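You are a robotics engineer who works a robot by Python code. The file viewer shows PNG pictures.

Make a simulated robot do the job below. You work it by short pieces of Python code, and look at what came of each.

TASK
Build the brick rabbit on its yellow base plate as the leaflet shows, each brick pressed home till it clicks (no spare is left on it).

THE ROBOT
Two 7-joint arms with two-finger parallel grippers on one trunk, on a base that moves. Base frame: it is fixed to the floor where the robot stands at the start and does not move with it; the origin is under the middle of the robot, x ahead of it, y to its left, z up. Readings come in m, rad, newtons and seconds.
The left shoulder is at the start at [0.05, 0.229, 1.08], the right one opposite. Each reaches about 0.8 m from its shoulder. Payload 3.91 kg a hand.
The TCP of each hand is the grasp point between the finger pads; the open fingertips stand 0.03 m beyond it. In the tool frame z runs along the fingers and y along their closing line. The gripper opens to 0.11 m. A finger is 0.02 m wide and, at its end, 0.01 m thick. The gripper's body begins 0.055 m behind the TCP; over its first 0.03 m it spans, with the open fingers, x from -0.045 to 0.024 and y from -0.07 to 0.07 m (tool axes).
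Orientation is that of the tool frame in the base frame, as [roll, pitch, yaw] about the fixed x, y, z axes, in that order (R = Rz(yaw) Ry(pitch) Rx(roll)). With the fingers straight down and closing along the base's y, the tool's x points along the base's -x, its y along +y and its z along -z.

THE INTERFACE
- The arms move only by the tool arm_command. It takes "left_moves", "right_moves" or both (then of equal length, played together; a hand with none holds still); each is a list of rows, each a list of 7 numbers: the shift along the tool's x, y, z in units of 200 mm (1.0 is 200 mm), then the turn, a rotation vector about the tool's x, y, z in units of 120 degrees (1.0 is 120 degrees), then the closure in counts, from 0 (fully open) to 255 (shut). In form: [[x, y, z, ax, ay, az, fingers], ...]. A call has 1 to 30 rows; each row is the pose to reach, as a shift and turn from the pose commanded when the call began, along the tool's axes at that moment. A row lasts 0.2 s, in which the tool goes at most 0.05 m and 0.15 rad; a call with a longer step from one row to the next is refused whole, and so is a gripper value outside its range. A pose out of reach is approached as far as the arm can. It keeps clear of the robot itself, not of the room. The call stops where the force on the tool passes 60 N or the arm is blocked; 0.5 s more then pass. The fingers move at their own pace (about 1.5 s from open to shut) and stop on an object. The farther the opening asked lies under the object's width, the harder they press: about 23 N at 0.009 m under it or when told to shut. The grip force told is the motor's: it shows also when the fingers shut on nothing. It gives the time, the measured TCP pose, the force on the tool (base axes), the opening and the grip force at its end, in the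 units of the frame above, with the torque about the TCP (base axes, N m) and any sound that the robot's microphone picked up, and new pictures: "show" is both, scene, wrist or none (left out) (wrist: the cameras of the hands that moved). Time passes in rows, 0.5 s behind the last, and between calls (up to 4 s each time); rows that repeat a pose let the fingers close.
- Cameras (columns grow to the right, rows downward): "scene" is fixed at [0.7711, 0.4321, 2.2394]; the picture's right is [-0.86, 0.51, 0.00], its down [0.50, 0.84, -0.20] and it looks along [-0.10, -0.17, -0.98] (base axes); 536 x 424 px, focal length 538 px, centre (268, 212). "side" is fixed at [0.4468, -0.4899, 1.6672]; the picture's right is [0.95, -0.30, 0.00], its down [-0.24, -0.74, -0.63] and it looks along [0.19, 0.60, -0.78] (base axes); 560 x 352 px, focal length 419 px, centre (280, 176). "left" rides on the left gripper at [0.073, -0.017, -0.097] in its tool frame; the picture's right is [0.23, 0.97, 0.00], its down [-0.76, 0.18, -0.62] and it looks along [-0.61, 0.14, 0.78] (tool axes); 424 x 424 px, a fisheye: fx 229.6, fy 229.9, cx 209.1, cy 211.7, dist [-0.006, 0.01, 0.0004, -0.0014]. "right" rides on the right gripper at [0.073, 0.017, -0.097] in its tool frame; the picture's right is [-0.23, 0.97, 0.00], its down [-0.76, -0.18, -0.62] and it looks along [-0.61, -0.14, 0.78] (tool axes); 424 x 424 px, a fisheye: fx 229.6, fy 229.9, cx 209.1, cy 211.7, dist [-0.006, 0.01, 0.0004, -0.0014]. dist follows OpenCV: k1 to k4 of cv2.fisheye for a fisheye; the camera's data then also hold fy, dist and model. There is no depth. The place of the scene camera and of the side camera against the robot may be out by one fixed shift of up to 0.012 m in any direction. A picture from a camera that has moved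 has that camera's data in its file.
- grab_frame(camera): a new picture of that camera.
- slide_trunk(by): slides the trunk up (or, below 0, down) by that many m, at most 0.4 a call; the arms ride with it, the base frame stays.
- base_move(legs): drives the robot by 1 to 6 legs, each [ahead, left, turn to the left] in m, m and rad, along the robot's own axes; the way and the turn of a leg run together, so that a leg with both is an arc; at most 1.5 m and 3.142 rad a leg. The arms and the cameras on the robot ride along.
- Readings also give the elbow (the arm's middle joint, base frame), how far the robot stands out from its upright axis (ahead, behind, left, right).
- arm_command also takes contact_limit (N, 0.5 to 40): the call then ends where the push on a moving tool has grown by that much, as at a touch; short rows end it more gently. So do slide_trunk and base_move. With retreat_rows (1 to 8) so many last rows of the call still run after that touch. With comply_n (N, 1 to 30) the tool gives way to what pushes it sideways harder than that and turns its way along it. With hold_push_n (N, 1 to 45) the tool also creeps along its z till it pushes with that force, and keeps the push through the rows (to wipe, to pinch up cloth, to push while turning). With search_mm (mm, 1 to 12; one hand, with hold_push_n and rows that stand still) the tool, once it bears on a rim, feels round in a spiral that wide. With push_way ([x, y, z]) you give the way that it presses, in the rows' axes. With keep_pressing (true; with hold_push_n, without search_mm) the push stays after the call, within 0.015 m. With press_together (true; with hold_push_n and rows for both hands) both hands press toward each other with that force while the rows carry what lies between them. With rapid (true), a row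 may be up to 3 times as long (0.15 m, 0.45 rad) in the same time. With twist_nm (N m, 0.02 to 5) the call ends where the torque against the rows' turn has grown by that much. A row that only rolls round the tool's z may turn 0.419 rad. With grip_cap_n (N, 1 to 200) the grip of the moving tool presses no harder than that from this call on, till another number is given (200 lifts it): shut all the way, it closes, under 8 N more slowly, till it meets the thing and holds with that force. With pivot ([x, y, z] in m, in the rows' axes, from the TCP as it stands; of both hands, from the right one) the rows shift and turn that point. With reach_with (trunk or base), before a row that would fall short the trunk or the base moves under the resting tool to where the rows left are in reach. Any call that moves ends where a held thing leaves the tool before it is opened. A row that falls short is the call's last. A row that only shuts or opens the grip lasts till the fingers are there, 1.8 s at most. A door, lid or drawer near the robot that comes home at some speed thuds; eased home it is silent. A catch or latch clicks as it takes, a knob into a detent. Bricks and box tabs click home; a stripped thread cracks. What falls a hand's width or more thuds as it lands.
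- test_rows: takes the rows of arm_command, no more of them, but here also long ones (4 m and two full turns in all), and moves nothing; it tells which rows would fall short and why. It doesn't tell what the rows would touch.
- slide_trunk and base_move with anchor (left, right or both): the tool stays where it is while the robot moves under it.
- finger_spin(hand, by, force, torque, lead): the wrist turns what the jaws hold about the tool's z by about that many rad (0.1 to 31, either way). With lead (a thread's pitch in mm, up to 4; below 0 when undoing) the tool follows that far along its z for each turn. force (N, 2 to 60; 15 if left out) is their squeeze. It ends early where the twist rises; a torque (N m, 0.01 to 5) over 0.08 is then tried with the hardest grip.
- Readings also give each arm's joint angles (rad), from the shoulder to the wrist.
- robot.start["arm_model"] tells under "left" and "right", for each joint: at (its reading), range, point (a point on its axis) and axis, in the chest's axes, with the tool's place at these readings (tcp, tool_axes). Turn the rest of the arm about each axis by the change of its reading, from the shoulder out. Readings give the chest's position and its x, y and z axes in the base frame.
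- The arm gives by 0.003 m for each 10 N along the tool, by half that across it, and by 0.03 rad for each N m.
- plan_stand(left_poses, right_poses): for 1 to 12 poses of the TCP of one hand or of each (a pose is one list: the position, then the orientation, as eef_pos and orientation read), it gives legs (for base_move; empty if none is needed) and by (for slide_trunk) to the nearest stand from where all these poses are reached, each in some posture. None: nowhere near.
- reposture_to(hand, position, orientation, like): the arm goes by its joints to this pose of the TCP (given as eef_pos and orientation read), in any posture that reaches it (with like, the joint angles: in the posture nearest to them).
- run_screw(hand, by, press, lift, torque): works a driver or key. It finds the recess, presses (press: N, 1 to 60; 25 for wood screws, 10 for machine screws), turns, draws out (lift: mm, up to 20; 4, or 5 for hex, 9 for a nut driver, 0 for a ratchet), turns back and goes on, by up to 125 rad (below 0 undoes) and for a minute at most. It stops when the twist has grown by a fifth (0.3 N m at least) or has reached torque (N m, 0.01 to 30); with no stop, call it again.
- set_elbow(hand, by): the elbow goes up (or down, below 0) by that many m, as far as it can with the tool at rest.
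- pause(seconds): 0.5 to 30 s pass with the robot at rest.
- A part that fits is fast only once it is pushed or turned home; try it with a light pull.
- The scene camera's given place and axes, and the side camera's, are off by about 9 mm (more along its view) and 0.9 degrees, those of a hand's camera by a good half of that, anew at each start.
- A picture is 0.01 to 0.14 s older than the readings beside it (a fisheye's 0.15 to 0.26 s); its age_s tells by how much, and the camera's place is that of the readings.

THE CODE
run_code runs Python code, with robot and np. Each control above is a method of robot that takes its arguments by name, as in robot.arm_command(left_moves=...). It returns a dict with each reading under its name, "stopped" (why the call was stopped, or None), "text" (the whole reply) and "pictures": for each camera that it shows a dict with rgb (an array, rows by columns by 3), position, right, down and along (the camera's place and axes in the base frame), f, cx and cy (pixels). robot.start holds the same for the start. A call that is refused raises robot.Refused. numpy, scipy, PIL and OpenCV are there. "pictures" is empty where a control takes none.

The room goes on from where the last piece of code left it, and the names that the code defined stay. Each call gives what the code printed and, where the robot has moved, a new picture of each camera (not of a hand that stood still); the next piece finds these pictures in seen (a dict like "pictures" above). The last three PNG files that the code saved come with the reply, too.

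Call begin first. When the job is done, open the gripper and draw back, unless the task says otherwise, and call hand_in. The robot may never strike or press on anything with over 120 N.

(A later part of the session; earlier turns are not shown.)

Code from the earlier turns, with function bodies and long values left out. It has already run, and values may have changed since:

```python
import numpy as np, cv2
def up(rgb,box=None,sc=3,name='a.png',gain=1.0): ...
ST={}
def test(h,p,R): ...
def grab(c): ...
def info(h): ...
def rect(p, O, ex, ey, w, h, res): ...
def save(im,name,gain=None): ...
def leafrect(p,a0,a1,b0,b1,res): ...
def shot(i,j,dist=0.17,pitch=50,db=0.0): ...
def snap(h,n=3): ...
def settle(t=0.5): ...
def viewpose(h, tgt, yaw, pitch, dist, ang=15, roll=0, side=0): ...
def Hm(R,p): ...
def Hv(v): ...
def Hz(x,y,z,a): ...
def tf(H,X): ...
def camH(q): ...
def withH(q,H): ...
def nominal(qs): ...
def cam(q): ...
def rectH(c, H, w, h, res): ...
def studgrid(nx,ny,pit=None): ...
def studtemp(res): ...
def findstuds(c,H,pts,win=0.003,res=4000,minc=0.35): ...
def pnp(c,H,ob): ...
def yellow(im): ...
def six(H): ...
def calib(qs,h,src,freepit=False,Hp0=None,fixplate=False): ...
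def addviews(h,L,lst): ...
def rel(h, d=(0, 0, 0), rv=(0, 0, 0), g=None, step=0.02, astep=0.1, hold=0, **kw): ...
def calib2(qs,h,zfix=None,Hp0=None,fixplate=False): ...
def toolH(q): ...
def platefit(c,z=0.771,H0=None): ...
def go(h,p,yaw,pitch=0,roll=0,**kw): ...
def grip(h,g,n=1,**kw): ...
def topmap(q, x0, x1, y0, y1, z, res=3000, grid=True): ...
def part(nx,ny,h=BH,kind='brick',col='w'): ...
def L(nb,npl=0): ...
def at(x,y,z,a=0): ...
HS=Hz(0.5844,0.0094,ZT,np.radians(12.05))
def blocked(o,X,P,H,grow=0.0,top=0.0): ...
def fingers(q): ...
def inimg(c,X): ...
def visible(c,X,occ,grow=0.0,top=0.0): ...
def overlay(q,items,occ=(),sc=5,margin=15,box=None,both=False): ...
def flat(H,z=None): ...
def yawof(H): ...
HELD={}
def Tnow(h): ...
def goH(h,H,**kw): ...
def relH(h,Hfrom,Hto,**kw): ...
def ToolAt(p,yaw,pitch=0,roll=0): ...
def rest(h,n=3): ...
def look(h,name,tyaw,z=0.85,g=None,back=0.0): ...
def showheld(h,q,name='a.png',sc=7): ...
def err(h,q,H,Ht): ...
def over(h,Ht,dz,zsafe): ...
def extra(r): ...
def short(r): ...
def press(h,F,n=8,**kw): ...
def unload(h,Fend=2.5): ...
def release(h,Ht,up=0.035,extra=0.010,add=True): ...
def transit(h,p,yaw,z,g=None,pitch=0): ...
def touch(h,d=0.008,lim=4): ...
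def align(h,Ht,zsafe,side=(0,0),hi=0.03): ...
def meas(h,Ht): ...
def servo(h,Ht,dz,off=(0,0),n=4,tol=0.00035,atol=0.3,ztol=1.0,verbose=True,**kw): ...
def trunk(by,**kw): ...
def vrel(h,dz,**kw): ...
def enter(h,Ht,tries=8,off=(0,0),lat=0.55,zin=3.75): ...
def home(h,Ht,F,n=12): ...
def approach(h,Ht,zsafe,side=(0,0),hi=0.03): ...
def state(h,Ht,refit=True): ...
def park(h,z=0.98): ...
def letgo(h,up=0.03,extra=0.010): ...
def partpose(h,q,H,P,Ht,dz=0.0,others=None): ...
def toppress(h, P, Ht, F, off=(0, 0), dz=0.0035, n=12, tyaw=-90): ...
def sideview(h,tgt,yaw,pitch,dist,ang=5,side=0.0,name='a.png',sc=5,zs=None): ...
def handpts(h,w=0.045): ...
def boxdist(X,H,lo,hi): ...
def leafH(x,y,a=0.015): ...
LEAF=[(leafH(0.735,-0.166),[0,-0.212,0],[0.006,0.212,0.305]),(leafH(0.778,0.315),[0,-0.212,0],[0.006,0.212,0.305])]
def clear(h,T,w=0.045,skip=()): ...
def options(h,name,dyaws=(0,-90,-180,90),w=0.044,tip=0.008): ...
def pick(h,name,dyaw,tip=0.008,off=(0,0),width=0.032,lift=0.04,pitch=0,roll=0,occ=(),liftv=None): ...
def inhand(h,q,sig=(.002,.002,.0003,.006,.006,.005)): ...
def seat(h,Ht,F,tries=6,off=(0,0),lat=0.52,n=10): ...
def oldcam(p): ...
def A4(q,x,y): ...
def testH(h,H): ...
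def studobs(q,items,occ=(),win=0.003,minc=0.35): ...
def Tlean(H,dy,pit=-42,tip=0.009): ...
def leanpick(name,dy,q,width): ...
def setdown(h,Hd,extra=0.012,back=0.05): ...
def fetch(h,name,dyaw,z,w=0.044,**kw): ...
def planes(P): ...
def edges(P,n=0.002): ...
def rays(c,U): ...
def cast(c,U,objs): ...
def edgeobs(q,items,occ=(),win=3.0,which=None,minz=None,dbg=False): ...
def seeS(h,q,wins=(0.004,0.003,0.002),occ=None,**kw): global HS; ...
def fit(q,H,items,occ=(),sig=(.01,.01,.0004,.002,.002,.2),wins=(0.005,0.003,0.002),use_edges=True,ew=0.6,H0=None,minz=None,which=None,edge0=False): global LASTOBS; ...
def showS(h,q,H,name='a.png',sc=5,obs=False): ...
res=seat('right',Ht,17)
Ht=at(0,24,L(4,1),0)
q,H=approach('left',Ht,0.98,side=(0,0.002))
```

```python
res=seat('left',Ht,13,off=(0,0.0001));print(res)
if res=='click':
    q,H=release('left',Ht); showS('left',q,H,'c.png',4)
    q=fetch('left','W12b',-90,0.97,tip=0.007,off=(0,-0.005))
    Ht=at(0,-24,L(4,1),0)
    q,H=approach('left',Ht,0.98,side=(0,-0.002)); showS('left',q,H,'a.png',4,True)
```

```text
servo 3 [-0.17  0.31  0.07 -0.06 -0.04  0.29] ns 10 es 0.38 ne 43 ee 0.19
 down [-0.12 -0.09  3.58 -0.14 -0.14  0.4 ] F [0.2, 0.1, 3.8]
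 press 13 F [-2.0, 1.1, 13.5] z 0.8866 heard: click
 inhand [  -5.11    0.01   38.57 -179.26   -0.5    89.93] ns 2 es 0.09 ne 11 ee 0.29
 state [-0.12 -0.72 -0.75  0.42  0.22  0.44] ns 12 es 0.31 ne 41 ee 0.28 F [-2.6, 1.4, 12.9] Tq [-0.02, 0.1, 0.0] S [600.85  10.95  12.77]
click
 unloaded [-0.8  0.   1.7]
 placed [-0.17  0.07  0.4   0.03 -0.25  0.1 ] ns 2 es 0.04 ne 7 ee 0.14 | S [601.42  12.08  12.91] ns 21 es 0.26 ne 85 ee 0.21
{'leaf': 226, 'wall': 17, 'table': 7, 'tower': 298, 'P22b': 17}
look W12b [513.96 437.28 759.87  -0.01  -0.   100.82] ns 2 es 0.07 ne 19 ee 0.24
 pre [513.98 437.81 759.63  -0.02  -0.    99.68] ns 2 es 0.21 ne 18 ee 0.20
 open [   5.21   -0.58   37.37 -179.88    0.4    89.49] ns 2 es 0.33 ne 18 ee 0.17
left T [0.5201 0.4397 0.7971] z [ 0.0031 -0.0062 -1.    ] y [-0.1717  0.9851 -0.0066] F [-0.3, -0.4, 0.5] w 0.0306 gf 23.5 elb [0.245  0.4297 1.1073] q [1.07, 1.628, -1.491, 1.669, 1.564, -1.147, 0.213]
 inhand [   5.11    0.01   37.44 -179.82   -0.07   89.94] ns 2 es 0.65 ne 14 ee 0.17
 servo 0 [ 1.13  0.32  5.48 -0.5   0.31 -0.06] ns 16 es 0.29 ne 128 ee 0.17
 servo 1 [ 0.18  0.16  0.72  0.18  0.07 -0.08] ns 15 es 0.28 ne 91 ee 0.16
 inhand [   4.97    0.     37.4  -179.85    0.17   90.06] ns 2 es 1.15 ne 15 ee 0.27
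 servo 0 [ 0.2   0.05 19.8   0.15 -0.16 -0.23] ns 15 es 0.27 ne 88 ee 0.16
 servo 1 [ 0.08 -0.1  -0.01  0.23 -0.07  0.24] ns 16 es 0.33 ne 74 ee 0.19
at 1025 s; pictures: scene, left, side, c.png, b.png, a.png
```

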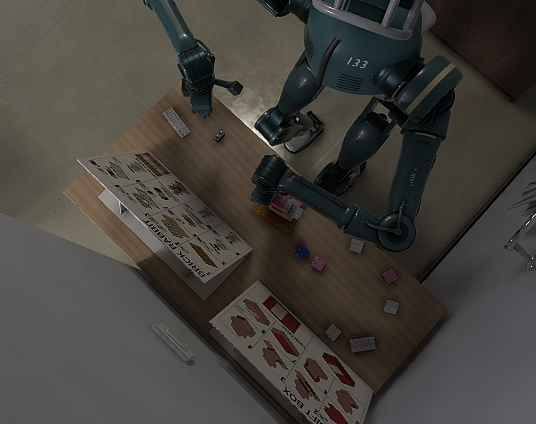

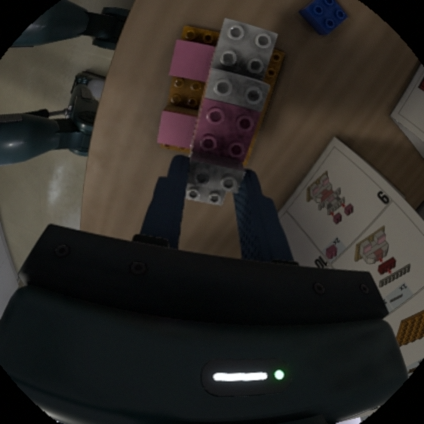

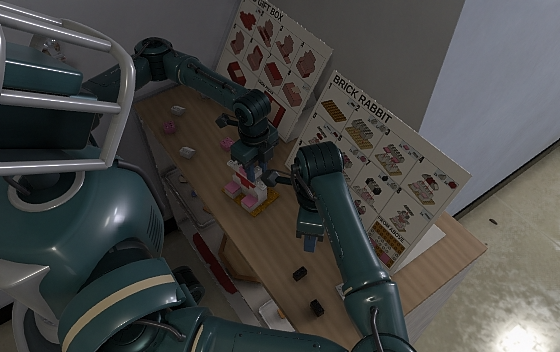

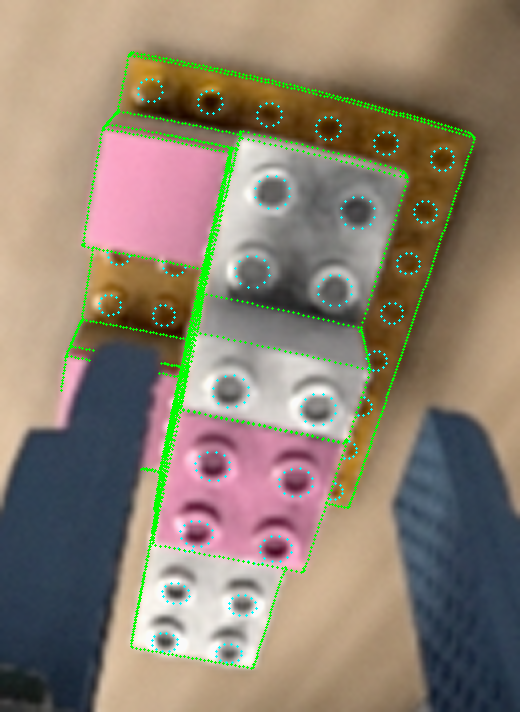

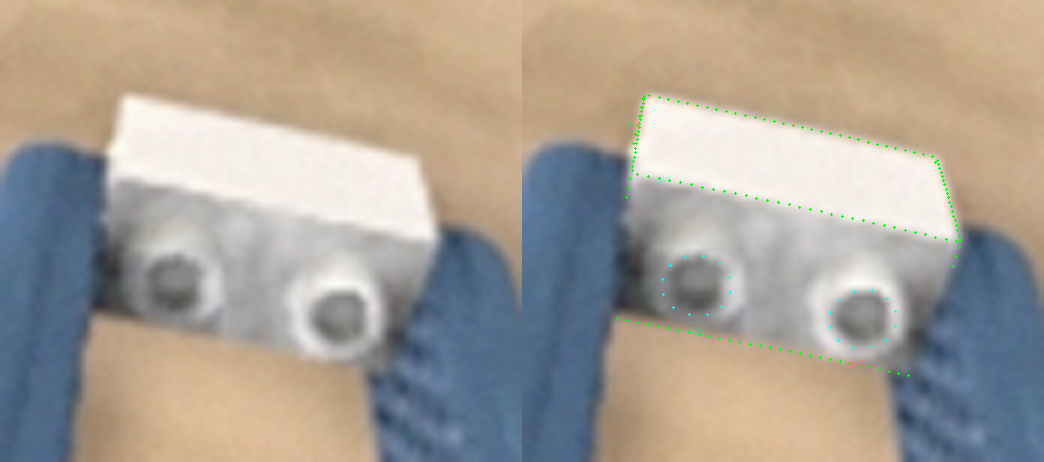

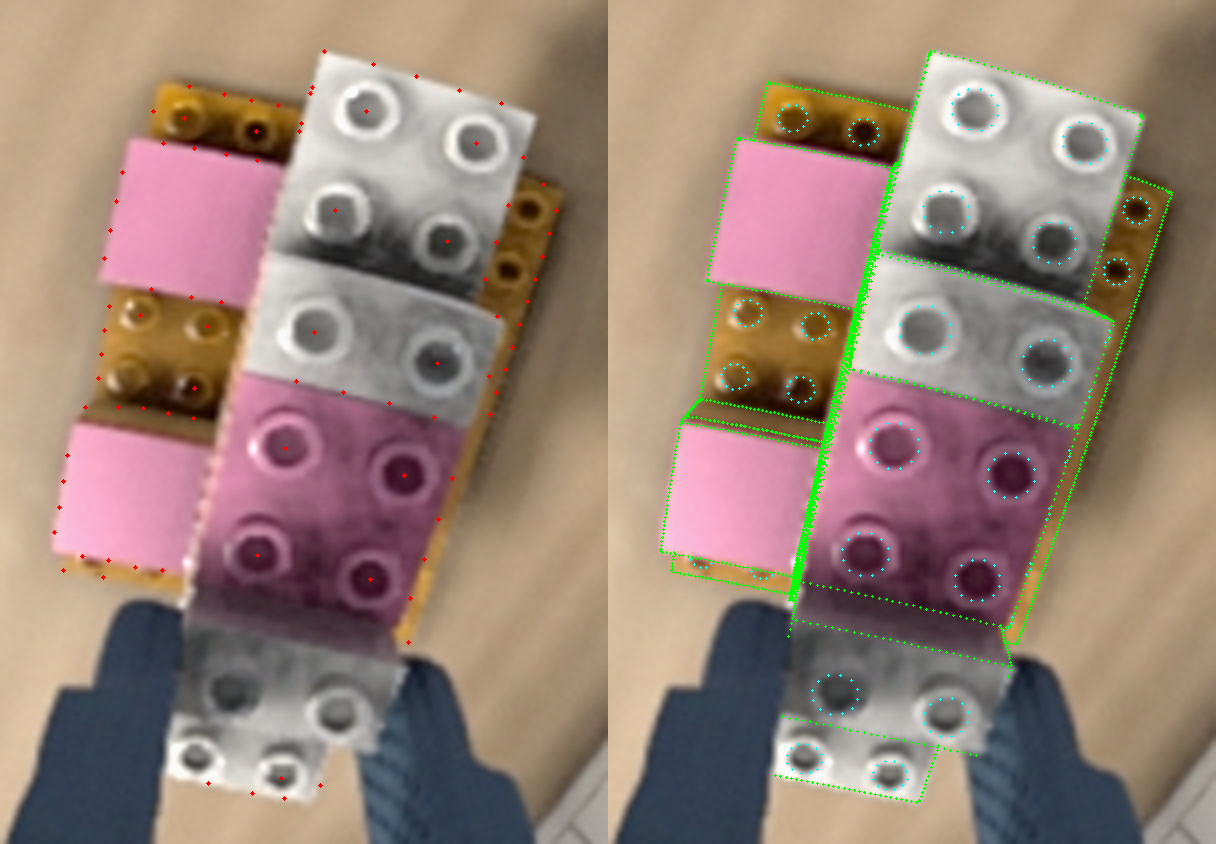

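```python
res=seat('left',Ht,13,off=(0,-0.0001));print(res)
if res=='click':
    q,H=release('left',Ht); showS('left',q,H,'c.png',4)
LEAF[1]=(leafH(0.777,0.315,0.02),[0,-0.212,0],[0.008,0.212,0.305])
options('left','W22l',w=0.042)
```

```text
servo 2 [-0.37 -0.09 -0.78 -0.15  0.01 -0.07] ns 16 es 0.35 ne 71 ee 0.14
 down [-0.26 -0.39  3.64 -0.2   0.02  0.13] F [-0.1, -0.7, 0.8]
 press 13 F [-1.2, 0.4, 13.1] z 0.8868 heard: click
 inhand [   5.04    0.09   37.88 -178.8    -0.08   90.29] ns 2 es 0.86 ne 12 ee 1.09
 state [-0.15 -0.32 -0.35  0.88  0.18 -0.12] ns 14 es 0.34 ne 68 ee 0.21 F [-1.6, 0.5, 12.5] Tq [0.0, 0.11, 0.02] S [600.92  12.04  12.76]
click
 unloaded [ 0.5 -0.1  3.1]
 placed [ 0.27 -0.04  0.41  0.24 -1.   -0.01] ns 2 es 0.13 ne 8 ee 0.41 | S [600.74  12.49  12.82] ns 19 es 0.26 ne 108 ee 0.21
W22l 0 2 {'leaf': 26, 'wall': 108, 'table': 8, 'tower': 226, 'W24s': 8}
W22l -90 -88 {'leaf': 7, 'wall': 79, 'table': 8, 'tower': 227, 'W24s': 35}
W22l -180 -178 {'leaf': 5, 'wall': 109, 'table': 8, 'tower': 220, 'W24s': 8}
W22l 90 92 {'leaf': 7, 'wall': 117, 'table': 8, 'tower': 217, 'W24s': 35}
at 1038 s; pictures: scene, left, side, c.png
```

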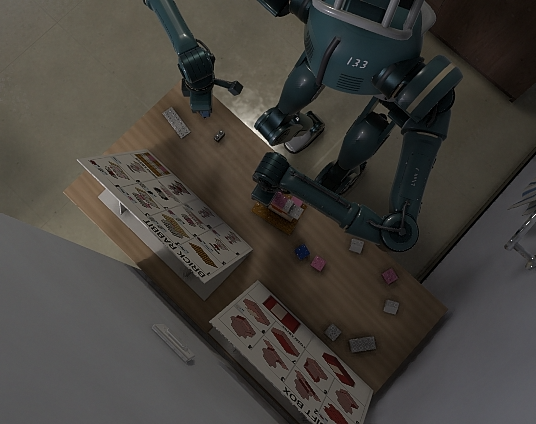

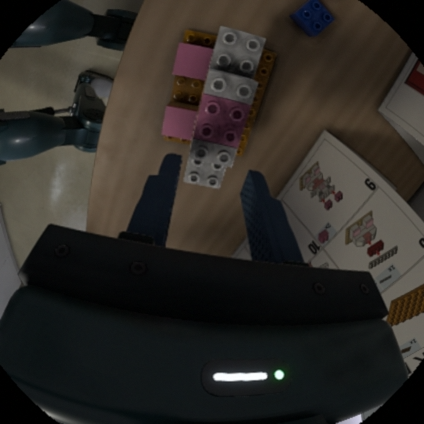

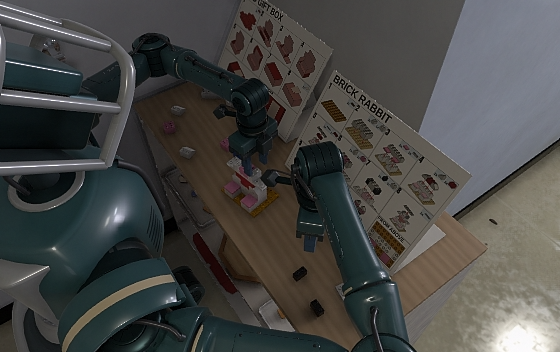

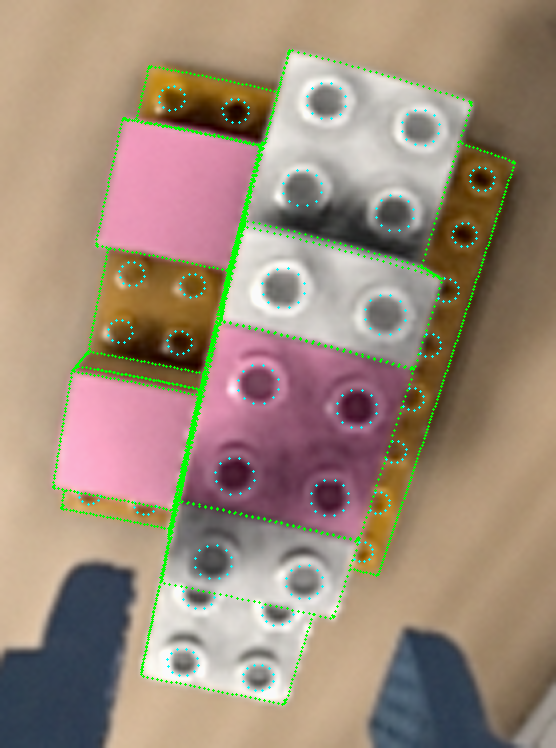

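```python
q=fetch('left','W22l',0,0.98,w=0.042,tip=0.008)
Ht=at(0,0,L(5,1),-90)
q,H=approach('left',Ht,0.99); showS('left',q,H,'a.png',4,True)
res=seat('left',Ht,17);print(res)
if res=='click':
    q,H=release('left',Ht); showS('left',q,H,'c.png',4)
```

```text
{'leaf': 26, 'wall': 108, 'table': 8, 'tower': 226, 'W24s': 8}
look W22l [741.51 351.63 759.68   0.    -0.01   2.83] ns 4 es 0.10 ne 29 ee 0.19
 pre [741.82 350.51 759.49   0.02   0.     2.87] ns 4 es 0.33 ne 27 ee 0.19
 open [ -0.12   0.34  37.58 179.96   0.14 179.79] ns 4 es 0.35 ne 23 ee 0.22
left T [0.7407 0.3498 0.7971] z [ 0.0031 -0.0024 -1.    ] y [-0.0546  0.9985 -0.0026] F [0.1, 0.2, -0.7] w 0.0307 gf 23.0 elb [0.4482 0.3476 1.0486] q [1.246, 0.869, -1.41, 0.927, 1.459, -1.372, 0.103]
 inhand [  -0.08   -0.01   37.64 -179.88    0.12 -179.89] ns 4 es 0.63 ne 17 ee 0.26
 servo 0 [ 0.28 -0.1   4.13  0.17  0.14 -0.04] ns 10 es 0.26 ne 68 ee 0.19
 servo 1 [0.16 0.1  0.32 0.12 0.14 0.03] ns 9 es 0.26 ne 70 ee 0.21
 inhand [  -0.21    0.06   37.47 -179.92    0.05 -179.76] ns 4 es 0.38 ne 16 ee 0.26
 servo 0 [ 0.29  0.14 19.38  0.09  0.24 -0.13] ns 9 es 0.28 ne 69 ee 0.20
 servo 1 [-0.    0.03  0.16 -0.1  -0.53 -0.19] ns 9 es 0.33 ne 70 ee 0.14
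 servo 5 [ 0.03  0.08 -0.63  0.06  0.14 -0.21] ns 11 es 0.39 ne 71 ee 0.16
 down [ 0.27 -0.22  3.55  0.09  0.14  0.03] F [0.0, 0.5, 4.4]
 press 17 F [-2.5, 2.9, 18.3] z 0.9059 heard: click
 inhand [  -0.22    0.07   37.34 -179.85    0.13 -179.45] ns 4 es 0.37 ne 14 ee 0.24
 state [ 0.32 -0.2   0.69  0.21 -0.08 -0.3 ] ns 10 es 0.42 ne 69 ee 0.21 F [-1.4, 2.1, 17.4] Tq [-0.05, 0.18, -0.02] S [601.    11.87  12.61]
click
 unloaded [ 1.7 -0.6  2.2]
 placed [-0.15 -0.06  0.3   0.13  0.44 -0.22] ns 4 es 0.12 ne 10 ee 0.32 | S [600.94  12.59  12.76] ns 15 es 0.32 ne 92 ee 0.21
at 1077 s; pictures: scene, left, side, b.png, a.png, c.png
```

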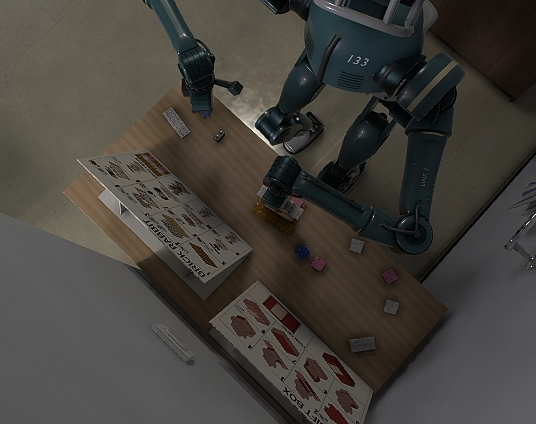

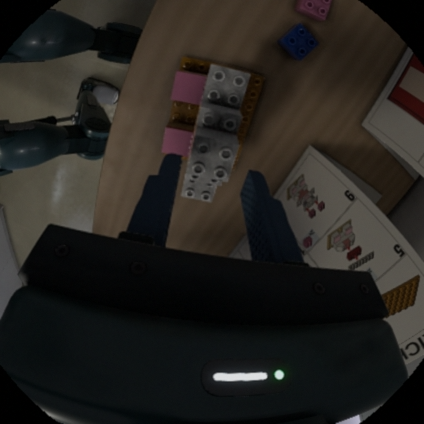

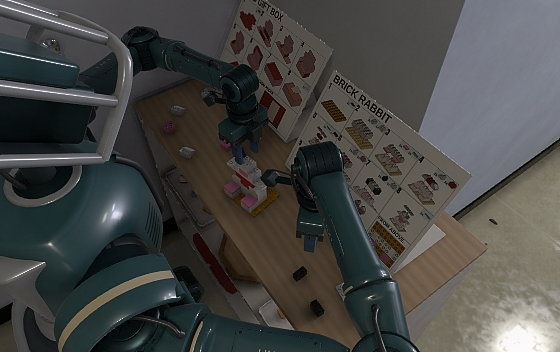

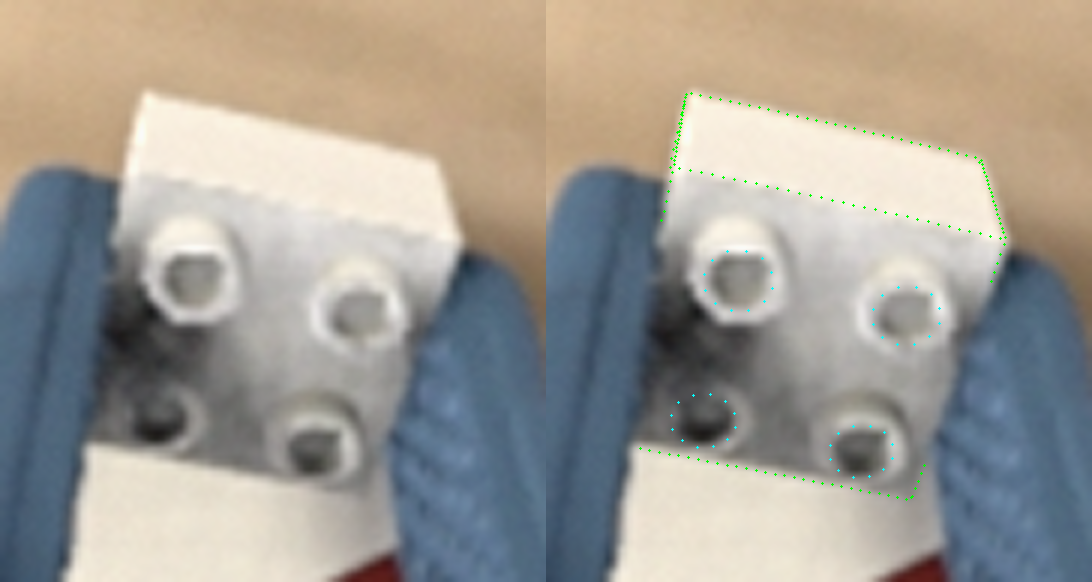

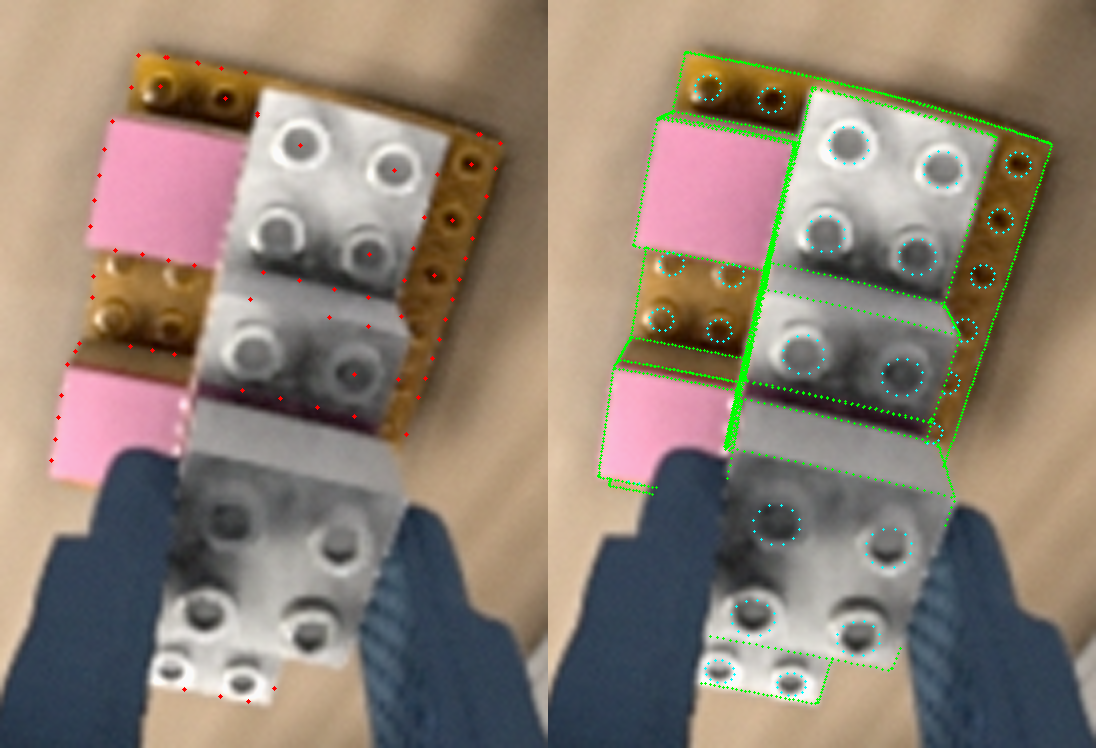

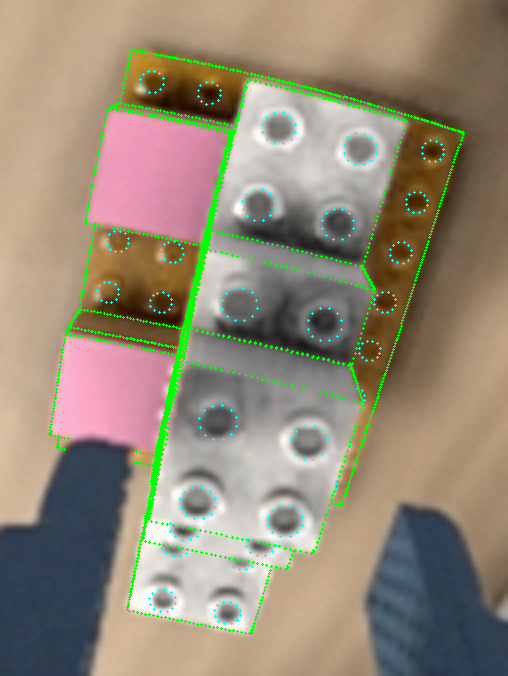

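```python
park('left',1.0)
q=fetch('right','K1',-90,0.96,tip=0.006,off=(0,0.005))
Ht=at(0,24,L(5,1),0)
q,H=approach('right',Ht,0.995,side=(0,0.002)); showS('right',q,H,'a.png',4,True)
```

```text
{'leaf': 127, 'wall': 684, 'table': 6, 'tower': 105, 'K2': 57}
look K1 [ 570.91 -257.35  759.35    0.01    0.      4.99] ns 0 es 0.00 ne 21 ee 0.27
 pre [ 570.99 -256.36  759.65    0.01    0.      4.67] ns 0 es 0.00 ne 21 ee 0.37
 open [  -4.85   -0.13   36.75 -179.9     0.03   91.11] ns 0 es 0.00 ne 18 ee 0.49
right T [ 0.571  -0.2515  0.7963] z [-0.0005 -0.001  -1.    ] y [ 0.9962  0.0871 -0.0006] F [0.2, 0.3, 0.6] w 0.0306 gf 22.9 elb [ 0.4809 -0.528   1.0609] q [1.367, 0.73, -1.768, 2.004, -1.855, 1.34, -0.333]
 inhand [  -5.03    0.1    36.85 -179.91    0.05   90.06] ns 0 es 0.00 ne 12 ee 0.32
 servo 0 [-1.08 -0.45  3.39 -0.25  0.17  0.23] ns 17 es 0.23 ne 68 ee 0.14
 servo 1 [-1.18 -0.29  0.37  0.13  0.43  0.31] ns 18 es 0.27 ne 67 ee 0.18
 servo 2 [-0.55 -0.22 -0.38 -0.11  0.22 -0.01] ns 18 es 0.23 ne 65 ee 0.24
 inhand [  -4.97    0.1    36.85 -179.93    0.01   90.01] ns 0 es 0.00 ne 12 ee 0.51
 servo 0 [-0.47 -0.41 18.52 -0.11  0.29  0.04] ns 20 es 0.23 ne 65 ee 0.20
 servo 1 [-0.87  0.34  0.7   0.24 -0.11 -0.03] ns 16 es 0.22 ne 61 ee 0.17
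at 1100 s; pictures: scene, right, left, side, b.png, a.png
```

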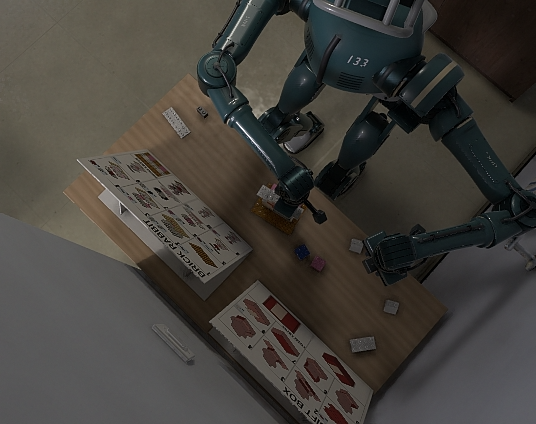

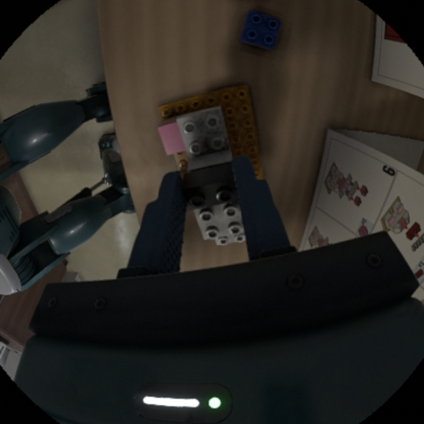

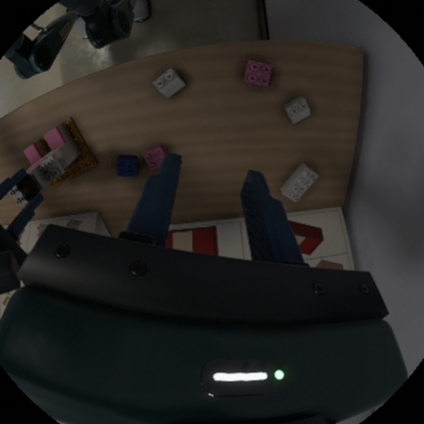

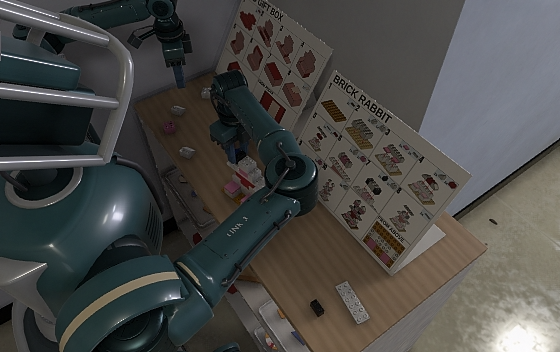

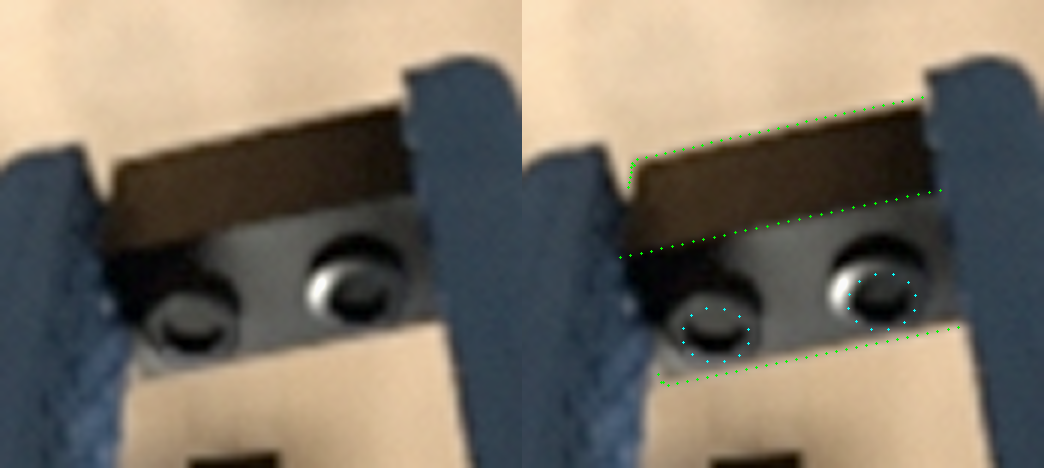

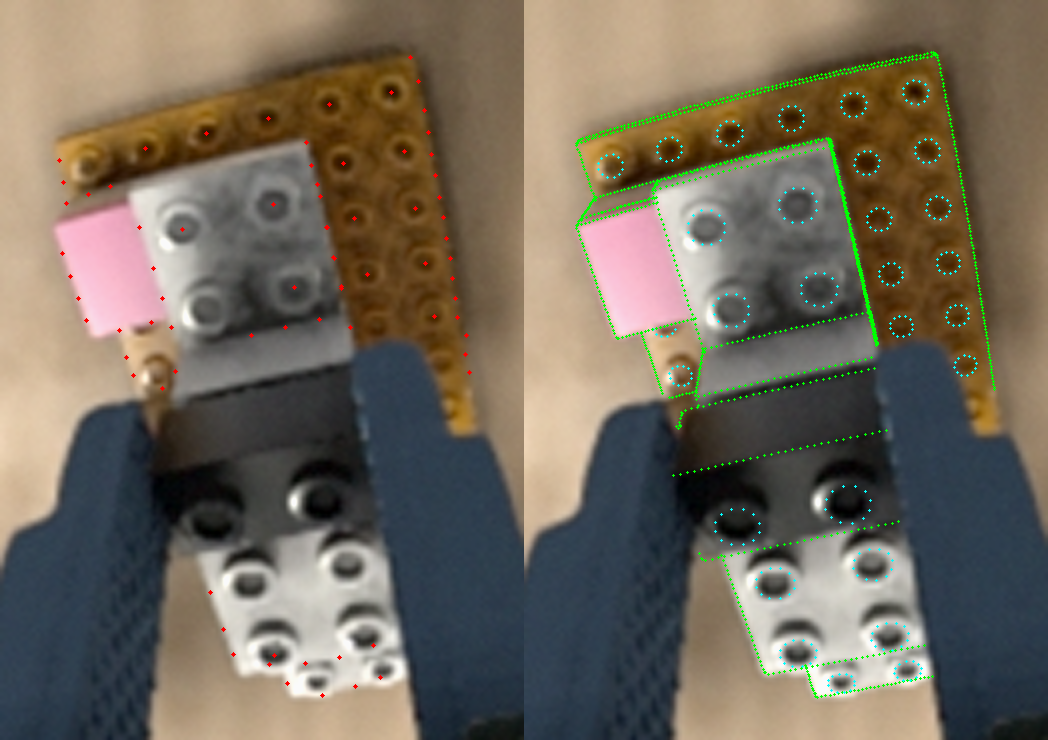

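```python
res=seat('right',Ht,13,off=(0,0.0001));print(res)
if res=='click':
    q,H=release('right',Ht); showS('right',q,H,'c.png',4)
    q=fetch('right','K2',-90,0.985,tip=0.006,off=(0,-0.005))
    Ht=at(0,-24,L(5,1),0)
    q,H=approach('right',Ht,0.995,side=(0,-0.002)); showS('right',q,H,'a.png',4,True)
```

```text
servo 3 [ 0.2   0.18 -0.3  -0.26 -0.05  0.13] ns 17 es 0.28 ne 64 ee 0.30
 down [ 0.4  -0.02  3.94 -0.21  0.    0.12] F [0.5, -0.9, 3.8]
 press 13 F [1.1, -1.1, 12.9] z 0.9102 
 inhand [  -2.66    0.1    35.09 -177.75    0.08   90.01] ns 0 es 0.00 ne 12 ee 0.41
 state [0.39 2.44 5.97 1.95 0.05 0.16] ns 19 es 0.35 ne 62 ee 0.34 F [0.4, -0.7, 13.8] Tq [-0.18, 0.1, 0.05] S [600.52  13.2   12.14]
noclick
at 1109 s; pictures: scene, right, side
```

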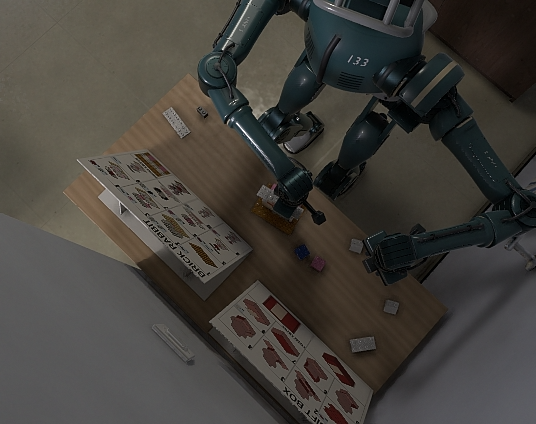

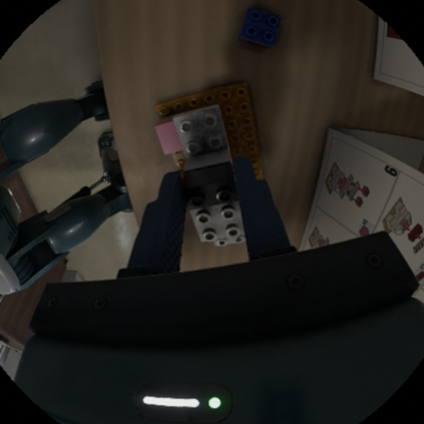

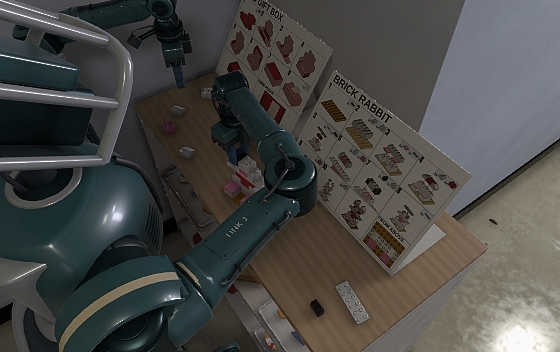

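```python
qprev=q; d=HELD['right']; Gbad=d['G'].copy(); d['G']=Hm(np.eye(3),[-0.0001,0.0001,0.0001])@d['G0']
qp=rest('right',4);H,t=seeS('right',qp);print(six(err('right',qp,H,Ht)),t)
unload('right'); vrel('right',0.012); q=rest('right',4); H,t=seeS('right',q); print(six(H),six(err('right',q,H,Ht)),t)
ims=[overlay(x,[(d['P'],toolH(x)@d['G'])],sc=7,box=(165,140,255,230)) for x in(qprev,qp,q)]
raw=[cv2.resize(np.clip((x['rgb'][140:230,165:255]/130)**0.6*255,0,255).astype(np.uint8),None,fx=7,fy=7,interpolation=cv2.INTER_CUBIC) for x in(qprev,qp,q)]
save(np.vstack([np.hstack(raw),np.hstack(ims)]),'a.png',1)
```

```text
[ 0.35  0.04  3.93 -0.19  0.1   0.13] ns 19 es 0.35 ne 61 ee 0.35
 unloaded [ 0.7  0.4 -0.4]
[601.76  13.24 760.06  -0.11  -0.03  11.66] [-0.02  0.38 14.9  -0.01 -0.15  0.63] ns 9 es 0.88 ne 54 ee 0.22
at 1113 s; pictures: scene, right, side, a.png
```

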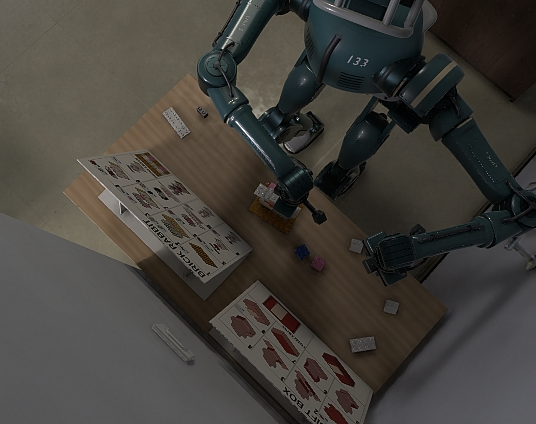

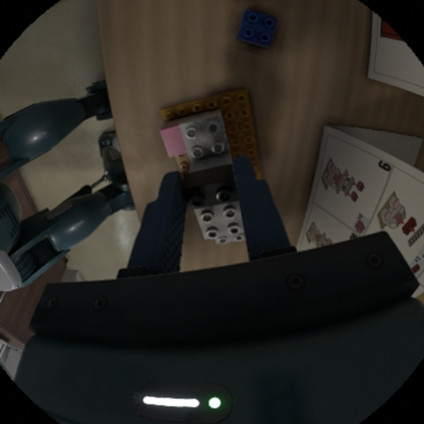

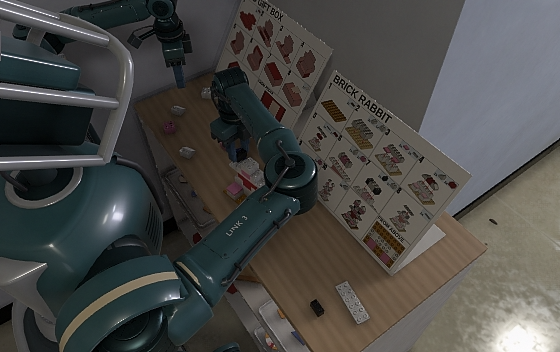

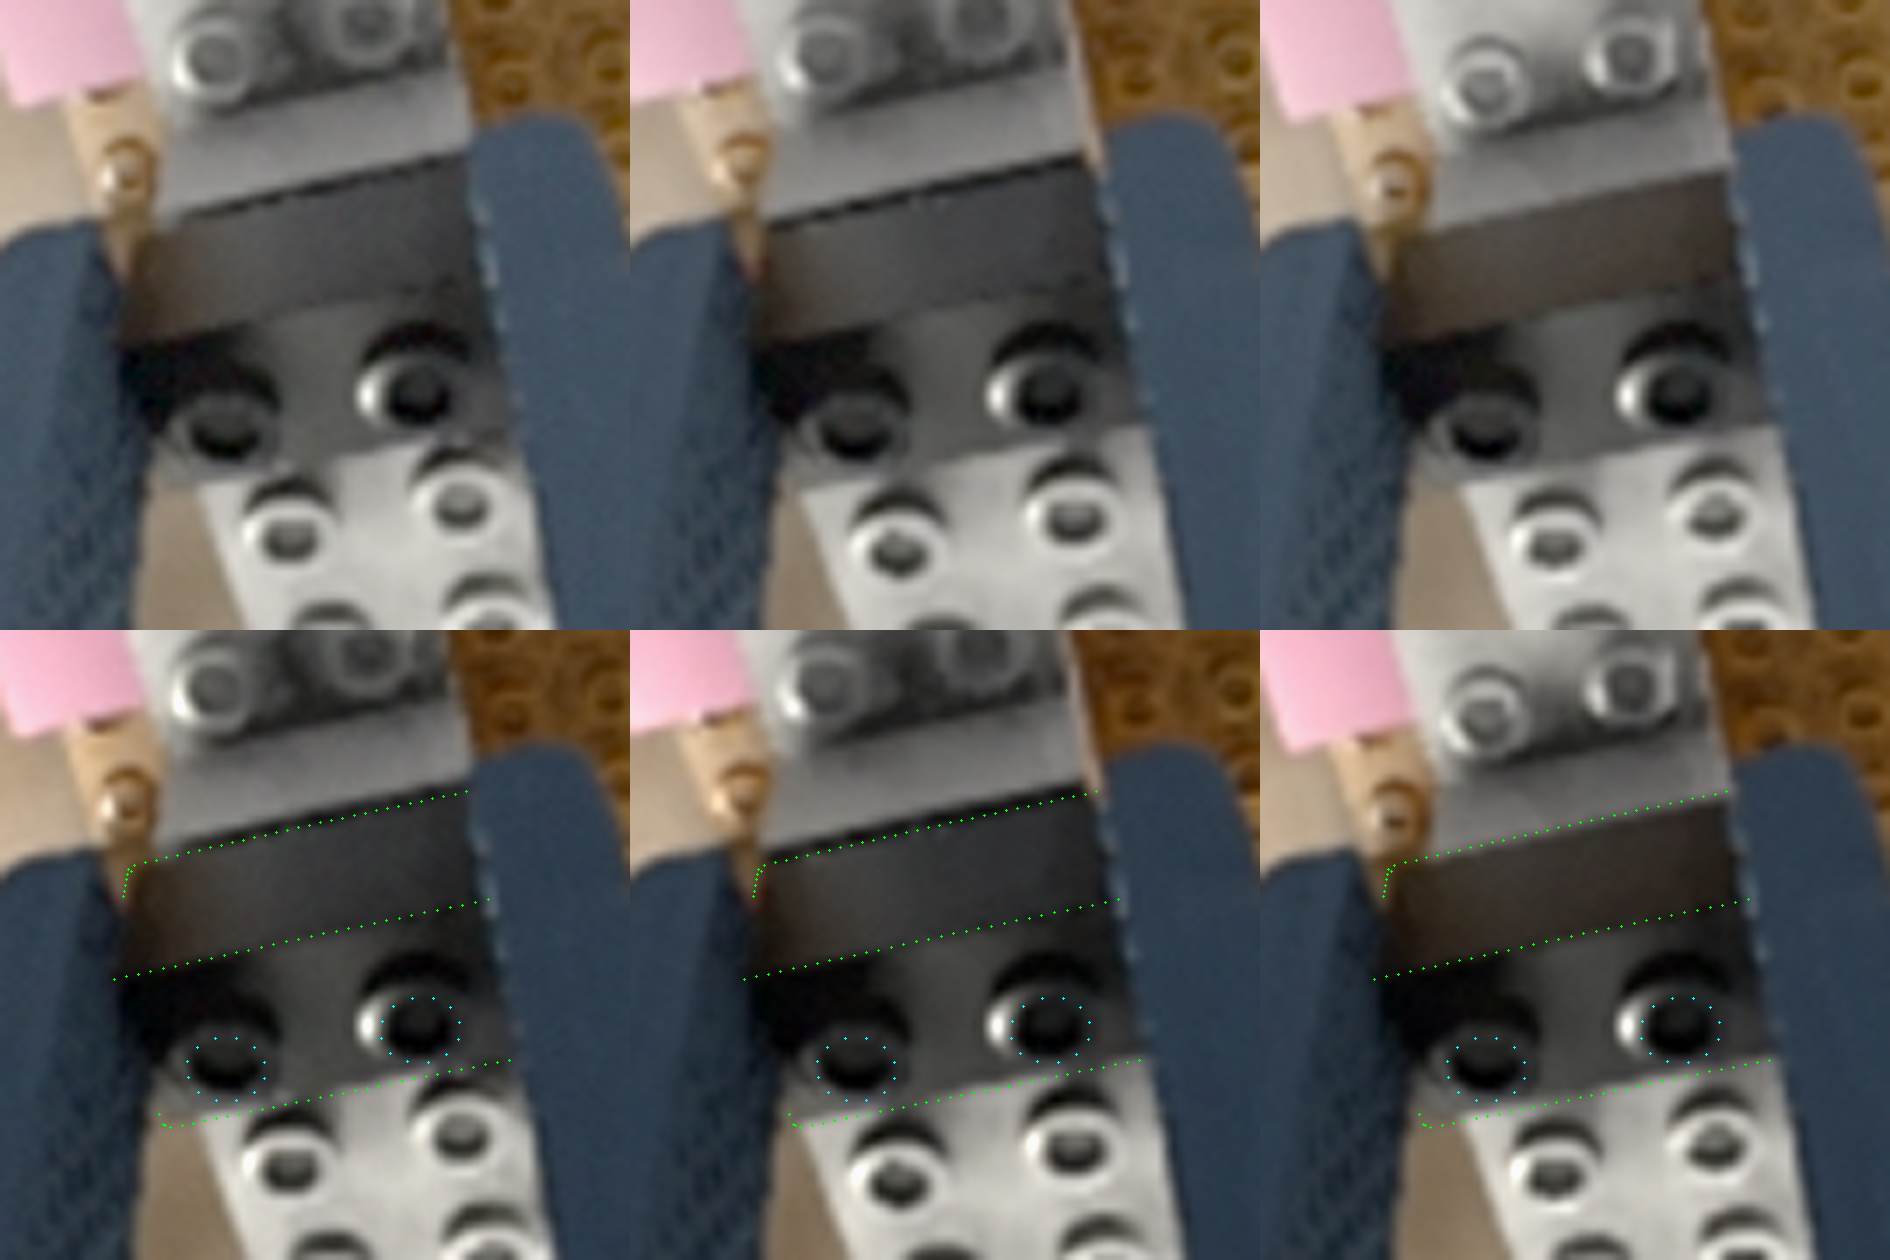

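```python
def seat(h,Ht,F,tries=7,off=(0,0),lat=0.45,n=10,refit=False):
    for k in range(tries):
        q,H=servo(h,Ht,0.0062,off=off,n=8,tol=0.0004,ztol=0.9,verbose=False)
        e=six(err(h,q,H,Ht))
        if np.linalg.norm(e[:2])>1.5 or abs(e[2]-6.2)>2: print('servo odd',e);return 'odd'
        vrel(h,-(e[2]-2.4)*0.001,step=0.0012)
        q=rest(h,2);H,t=seeS(h,q,wins=(0.0025,0.002));e=six(err(h,q,H,Ht));print(' down',e,'F',ST[h+'_ft_force'])
        if np.linalg.norm(e[:2])<lat:
            r=press(h,F,n);q,H=state(h,Ht,refit);e=six(err(h,q,H,Ht))
            return 'click' if 'click' in r['text'] else 'noclick'
        vrel(h,0.0042)
        q=rest(h,2);H,t=seeS(h,q,wins=(0.0025,0.002));e2=six(err(h,q,H,Ht))
        if e2[2]-e[2]<0.7 and np.linalg.norm(e2[:2]-e[:2])<0.25:
            print(' caught?',e2,six(H),ST[h+'_ft_force']);vrel(h,-0.0042,step=0.0012);return 'caught'
    return 'missed'
q,H=servo('right',Ht,0.008,off=(0,0.0008),n=2,tol=0.0006)
res=seat('right',Ht,13,off=(-0.0001,0.0002),lat=0.35);print(res)
```

```text
servo 0 [-0.06 -0.26  6.83 -0.05 -0.08  0.62] ns 10 es 0.79 ne 51 ee 0.18
 servo 1 [-0.36 -0.48 -0.66 -0.   -0.12  0.47] ns 10 es 0.79 ne 54 ee 0.32
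 servo 2 [ 0.11 -1.47  0.57  0.02 -0.25  0.41] ns 10 es 0.74 ne 53 ee 0.26
 servo 4 [-0.11 -0.03 -0.58 -0.07 -0.22 -0.16] ns 10 es 0.72 ne 48 ee 0.38
 down [-0.06  0.11  3.91 -0.2  -0.29 -0.16] F [-0.8, 0.2, 3.8]
 press 13 F [-0.1, -1.7, 12.8] z 0.9105 
 state [ 0.03 -0.14  3.43 -0.21 -0.5  -0.34] ns 12 es 0.98 ne 50 ee 0.29 F [-0.1, -1.4, 13.0] Tq [-0.12, -0.11, 0.0] S [600.95  13.    11.72]
noclick
at 1125 s; pictures: scene, right, side
```

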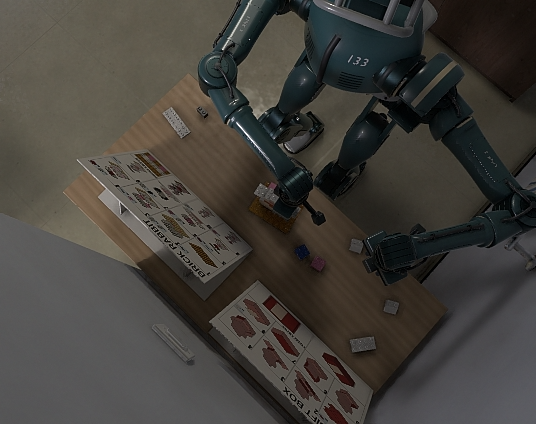

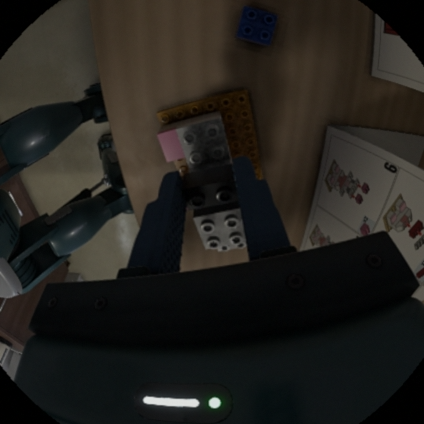

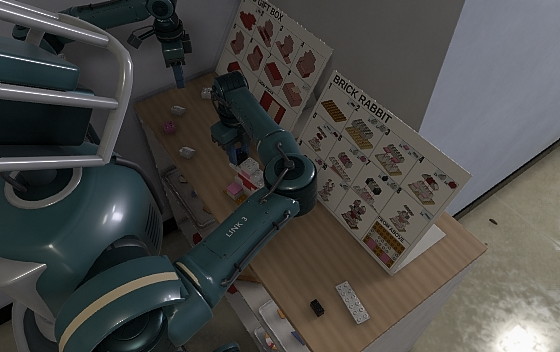

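```python
q=rest('right',4);H,t=seeS('right',q);print(six(H),t);showS('right',q,H,'a.png',5,True)
b=grab('side');up(b['rgb'],(205,120,305,230),9,'b.png',1.8)
ql=snap('left');up(ql['rgb'],(0,90,130,240),7,'c.png',2.2)
```

```text
[601.05  12.84 761.09   0.04   0.07  11.79] ns 12 es 0.98 ne 48 ee 0.22
at 1126 s; pictures: scene, side, a.png, b.png, c.png
```

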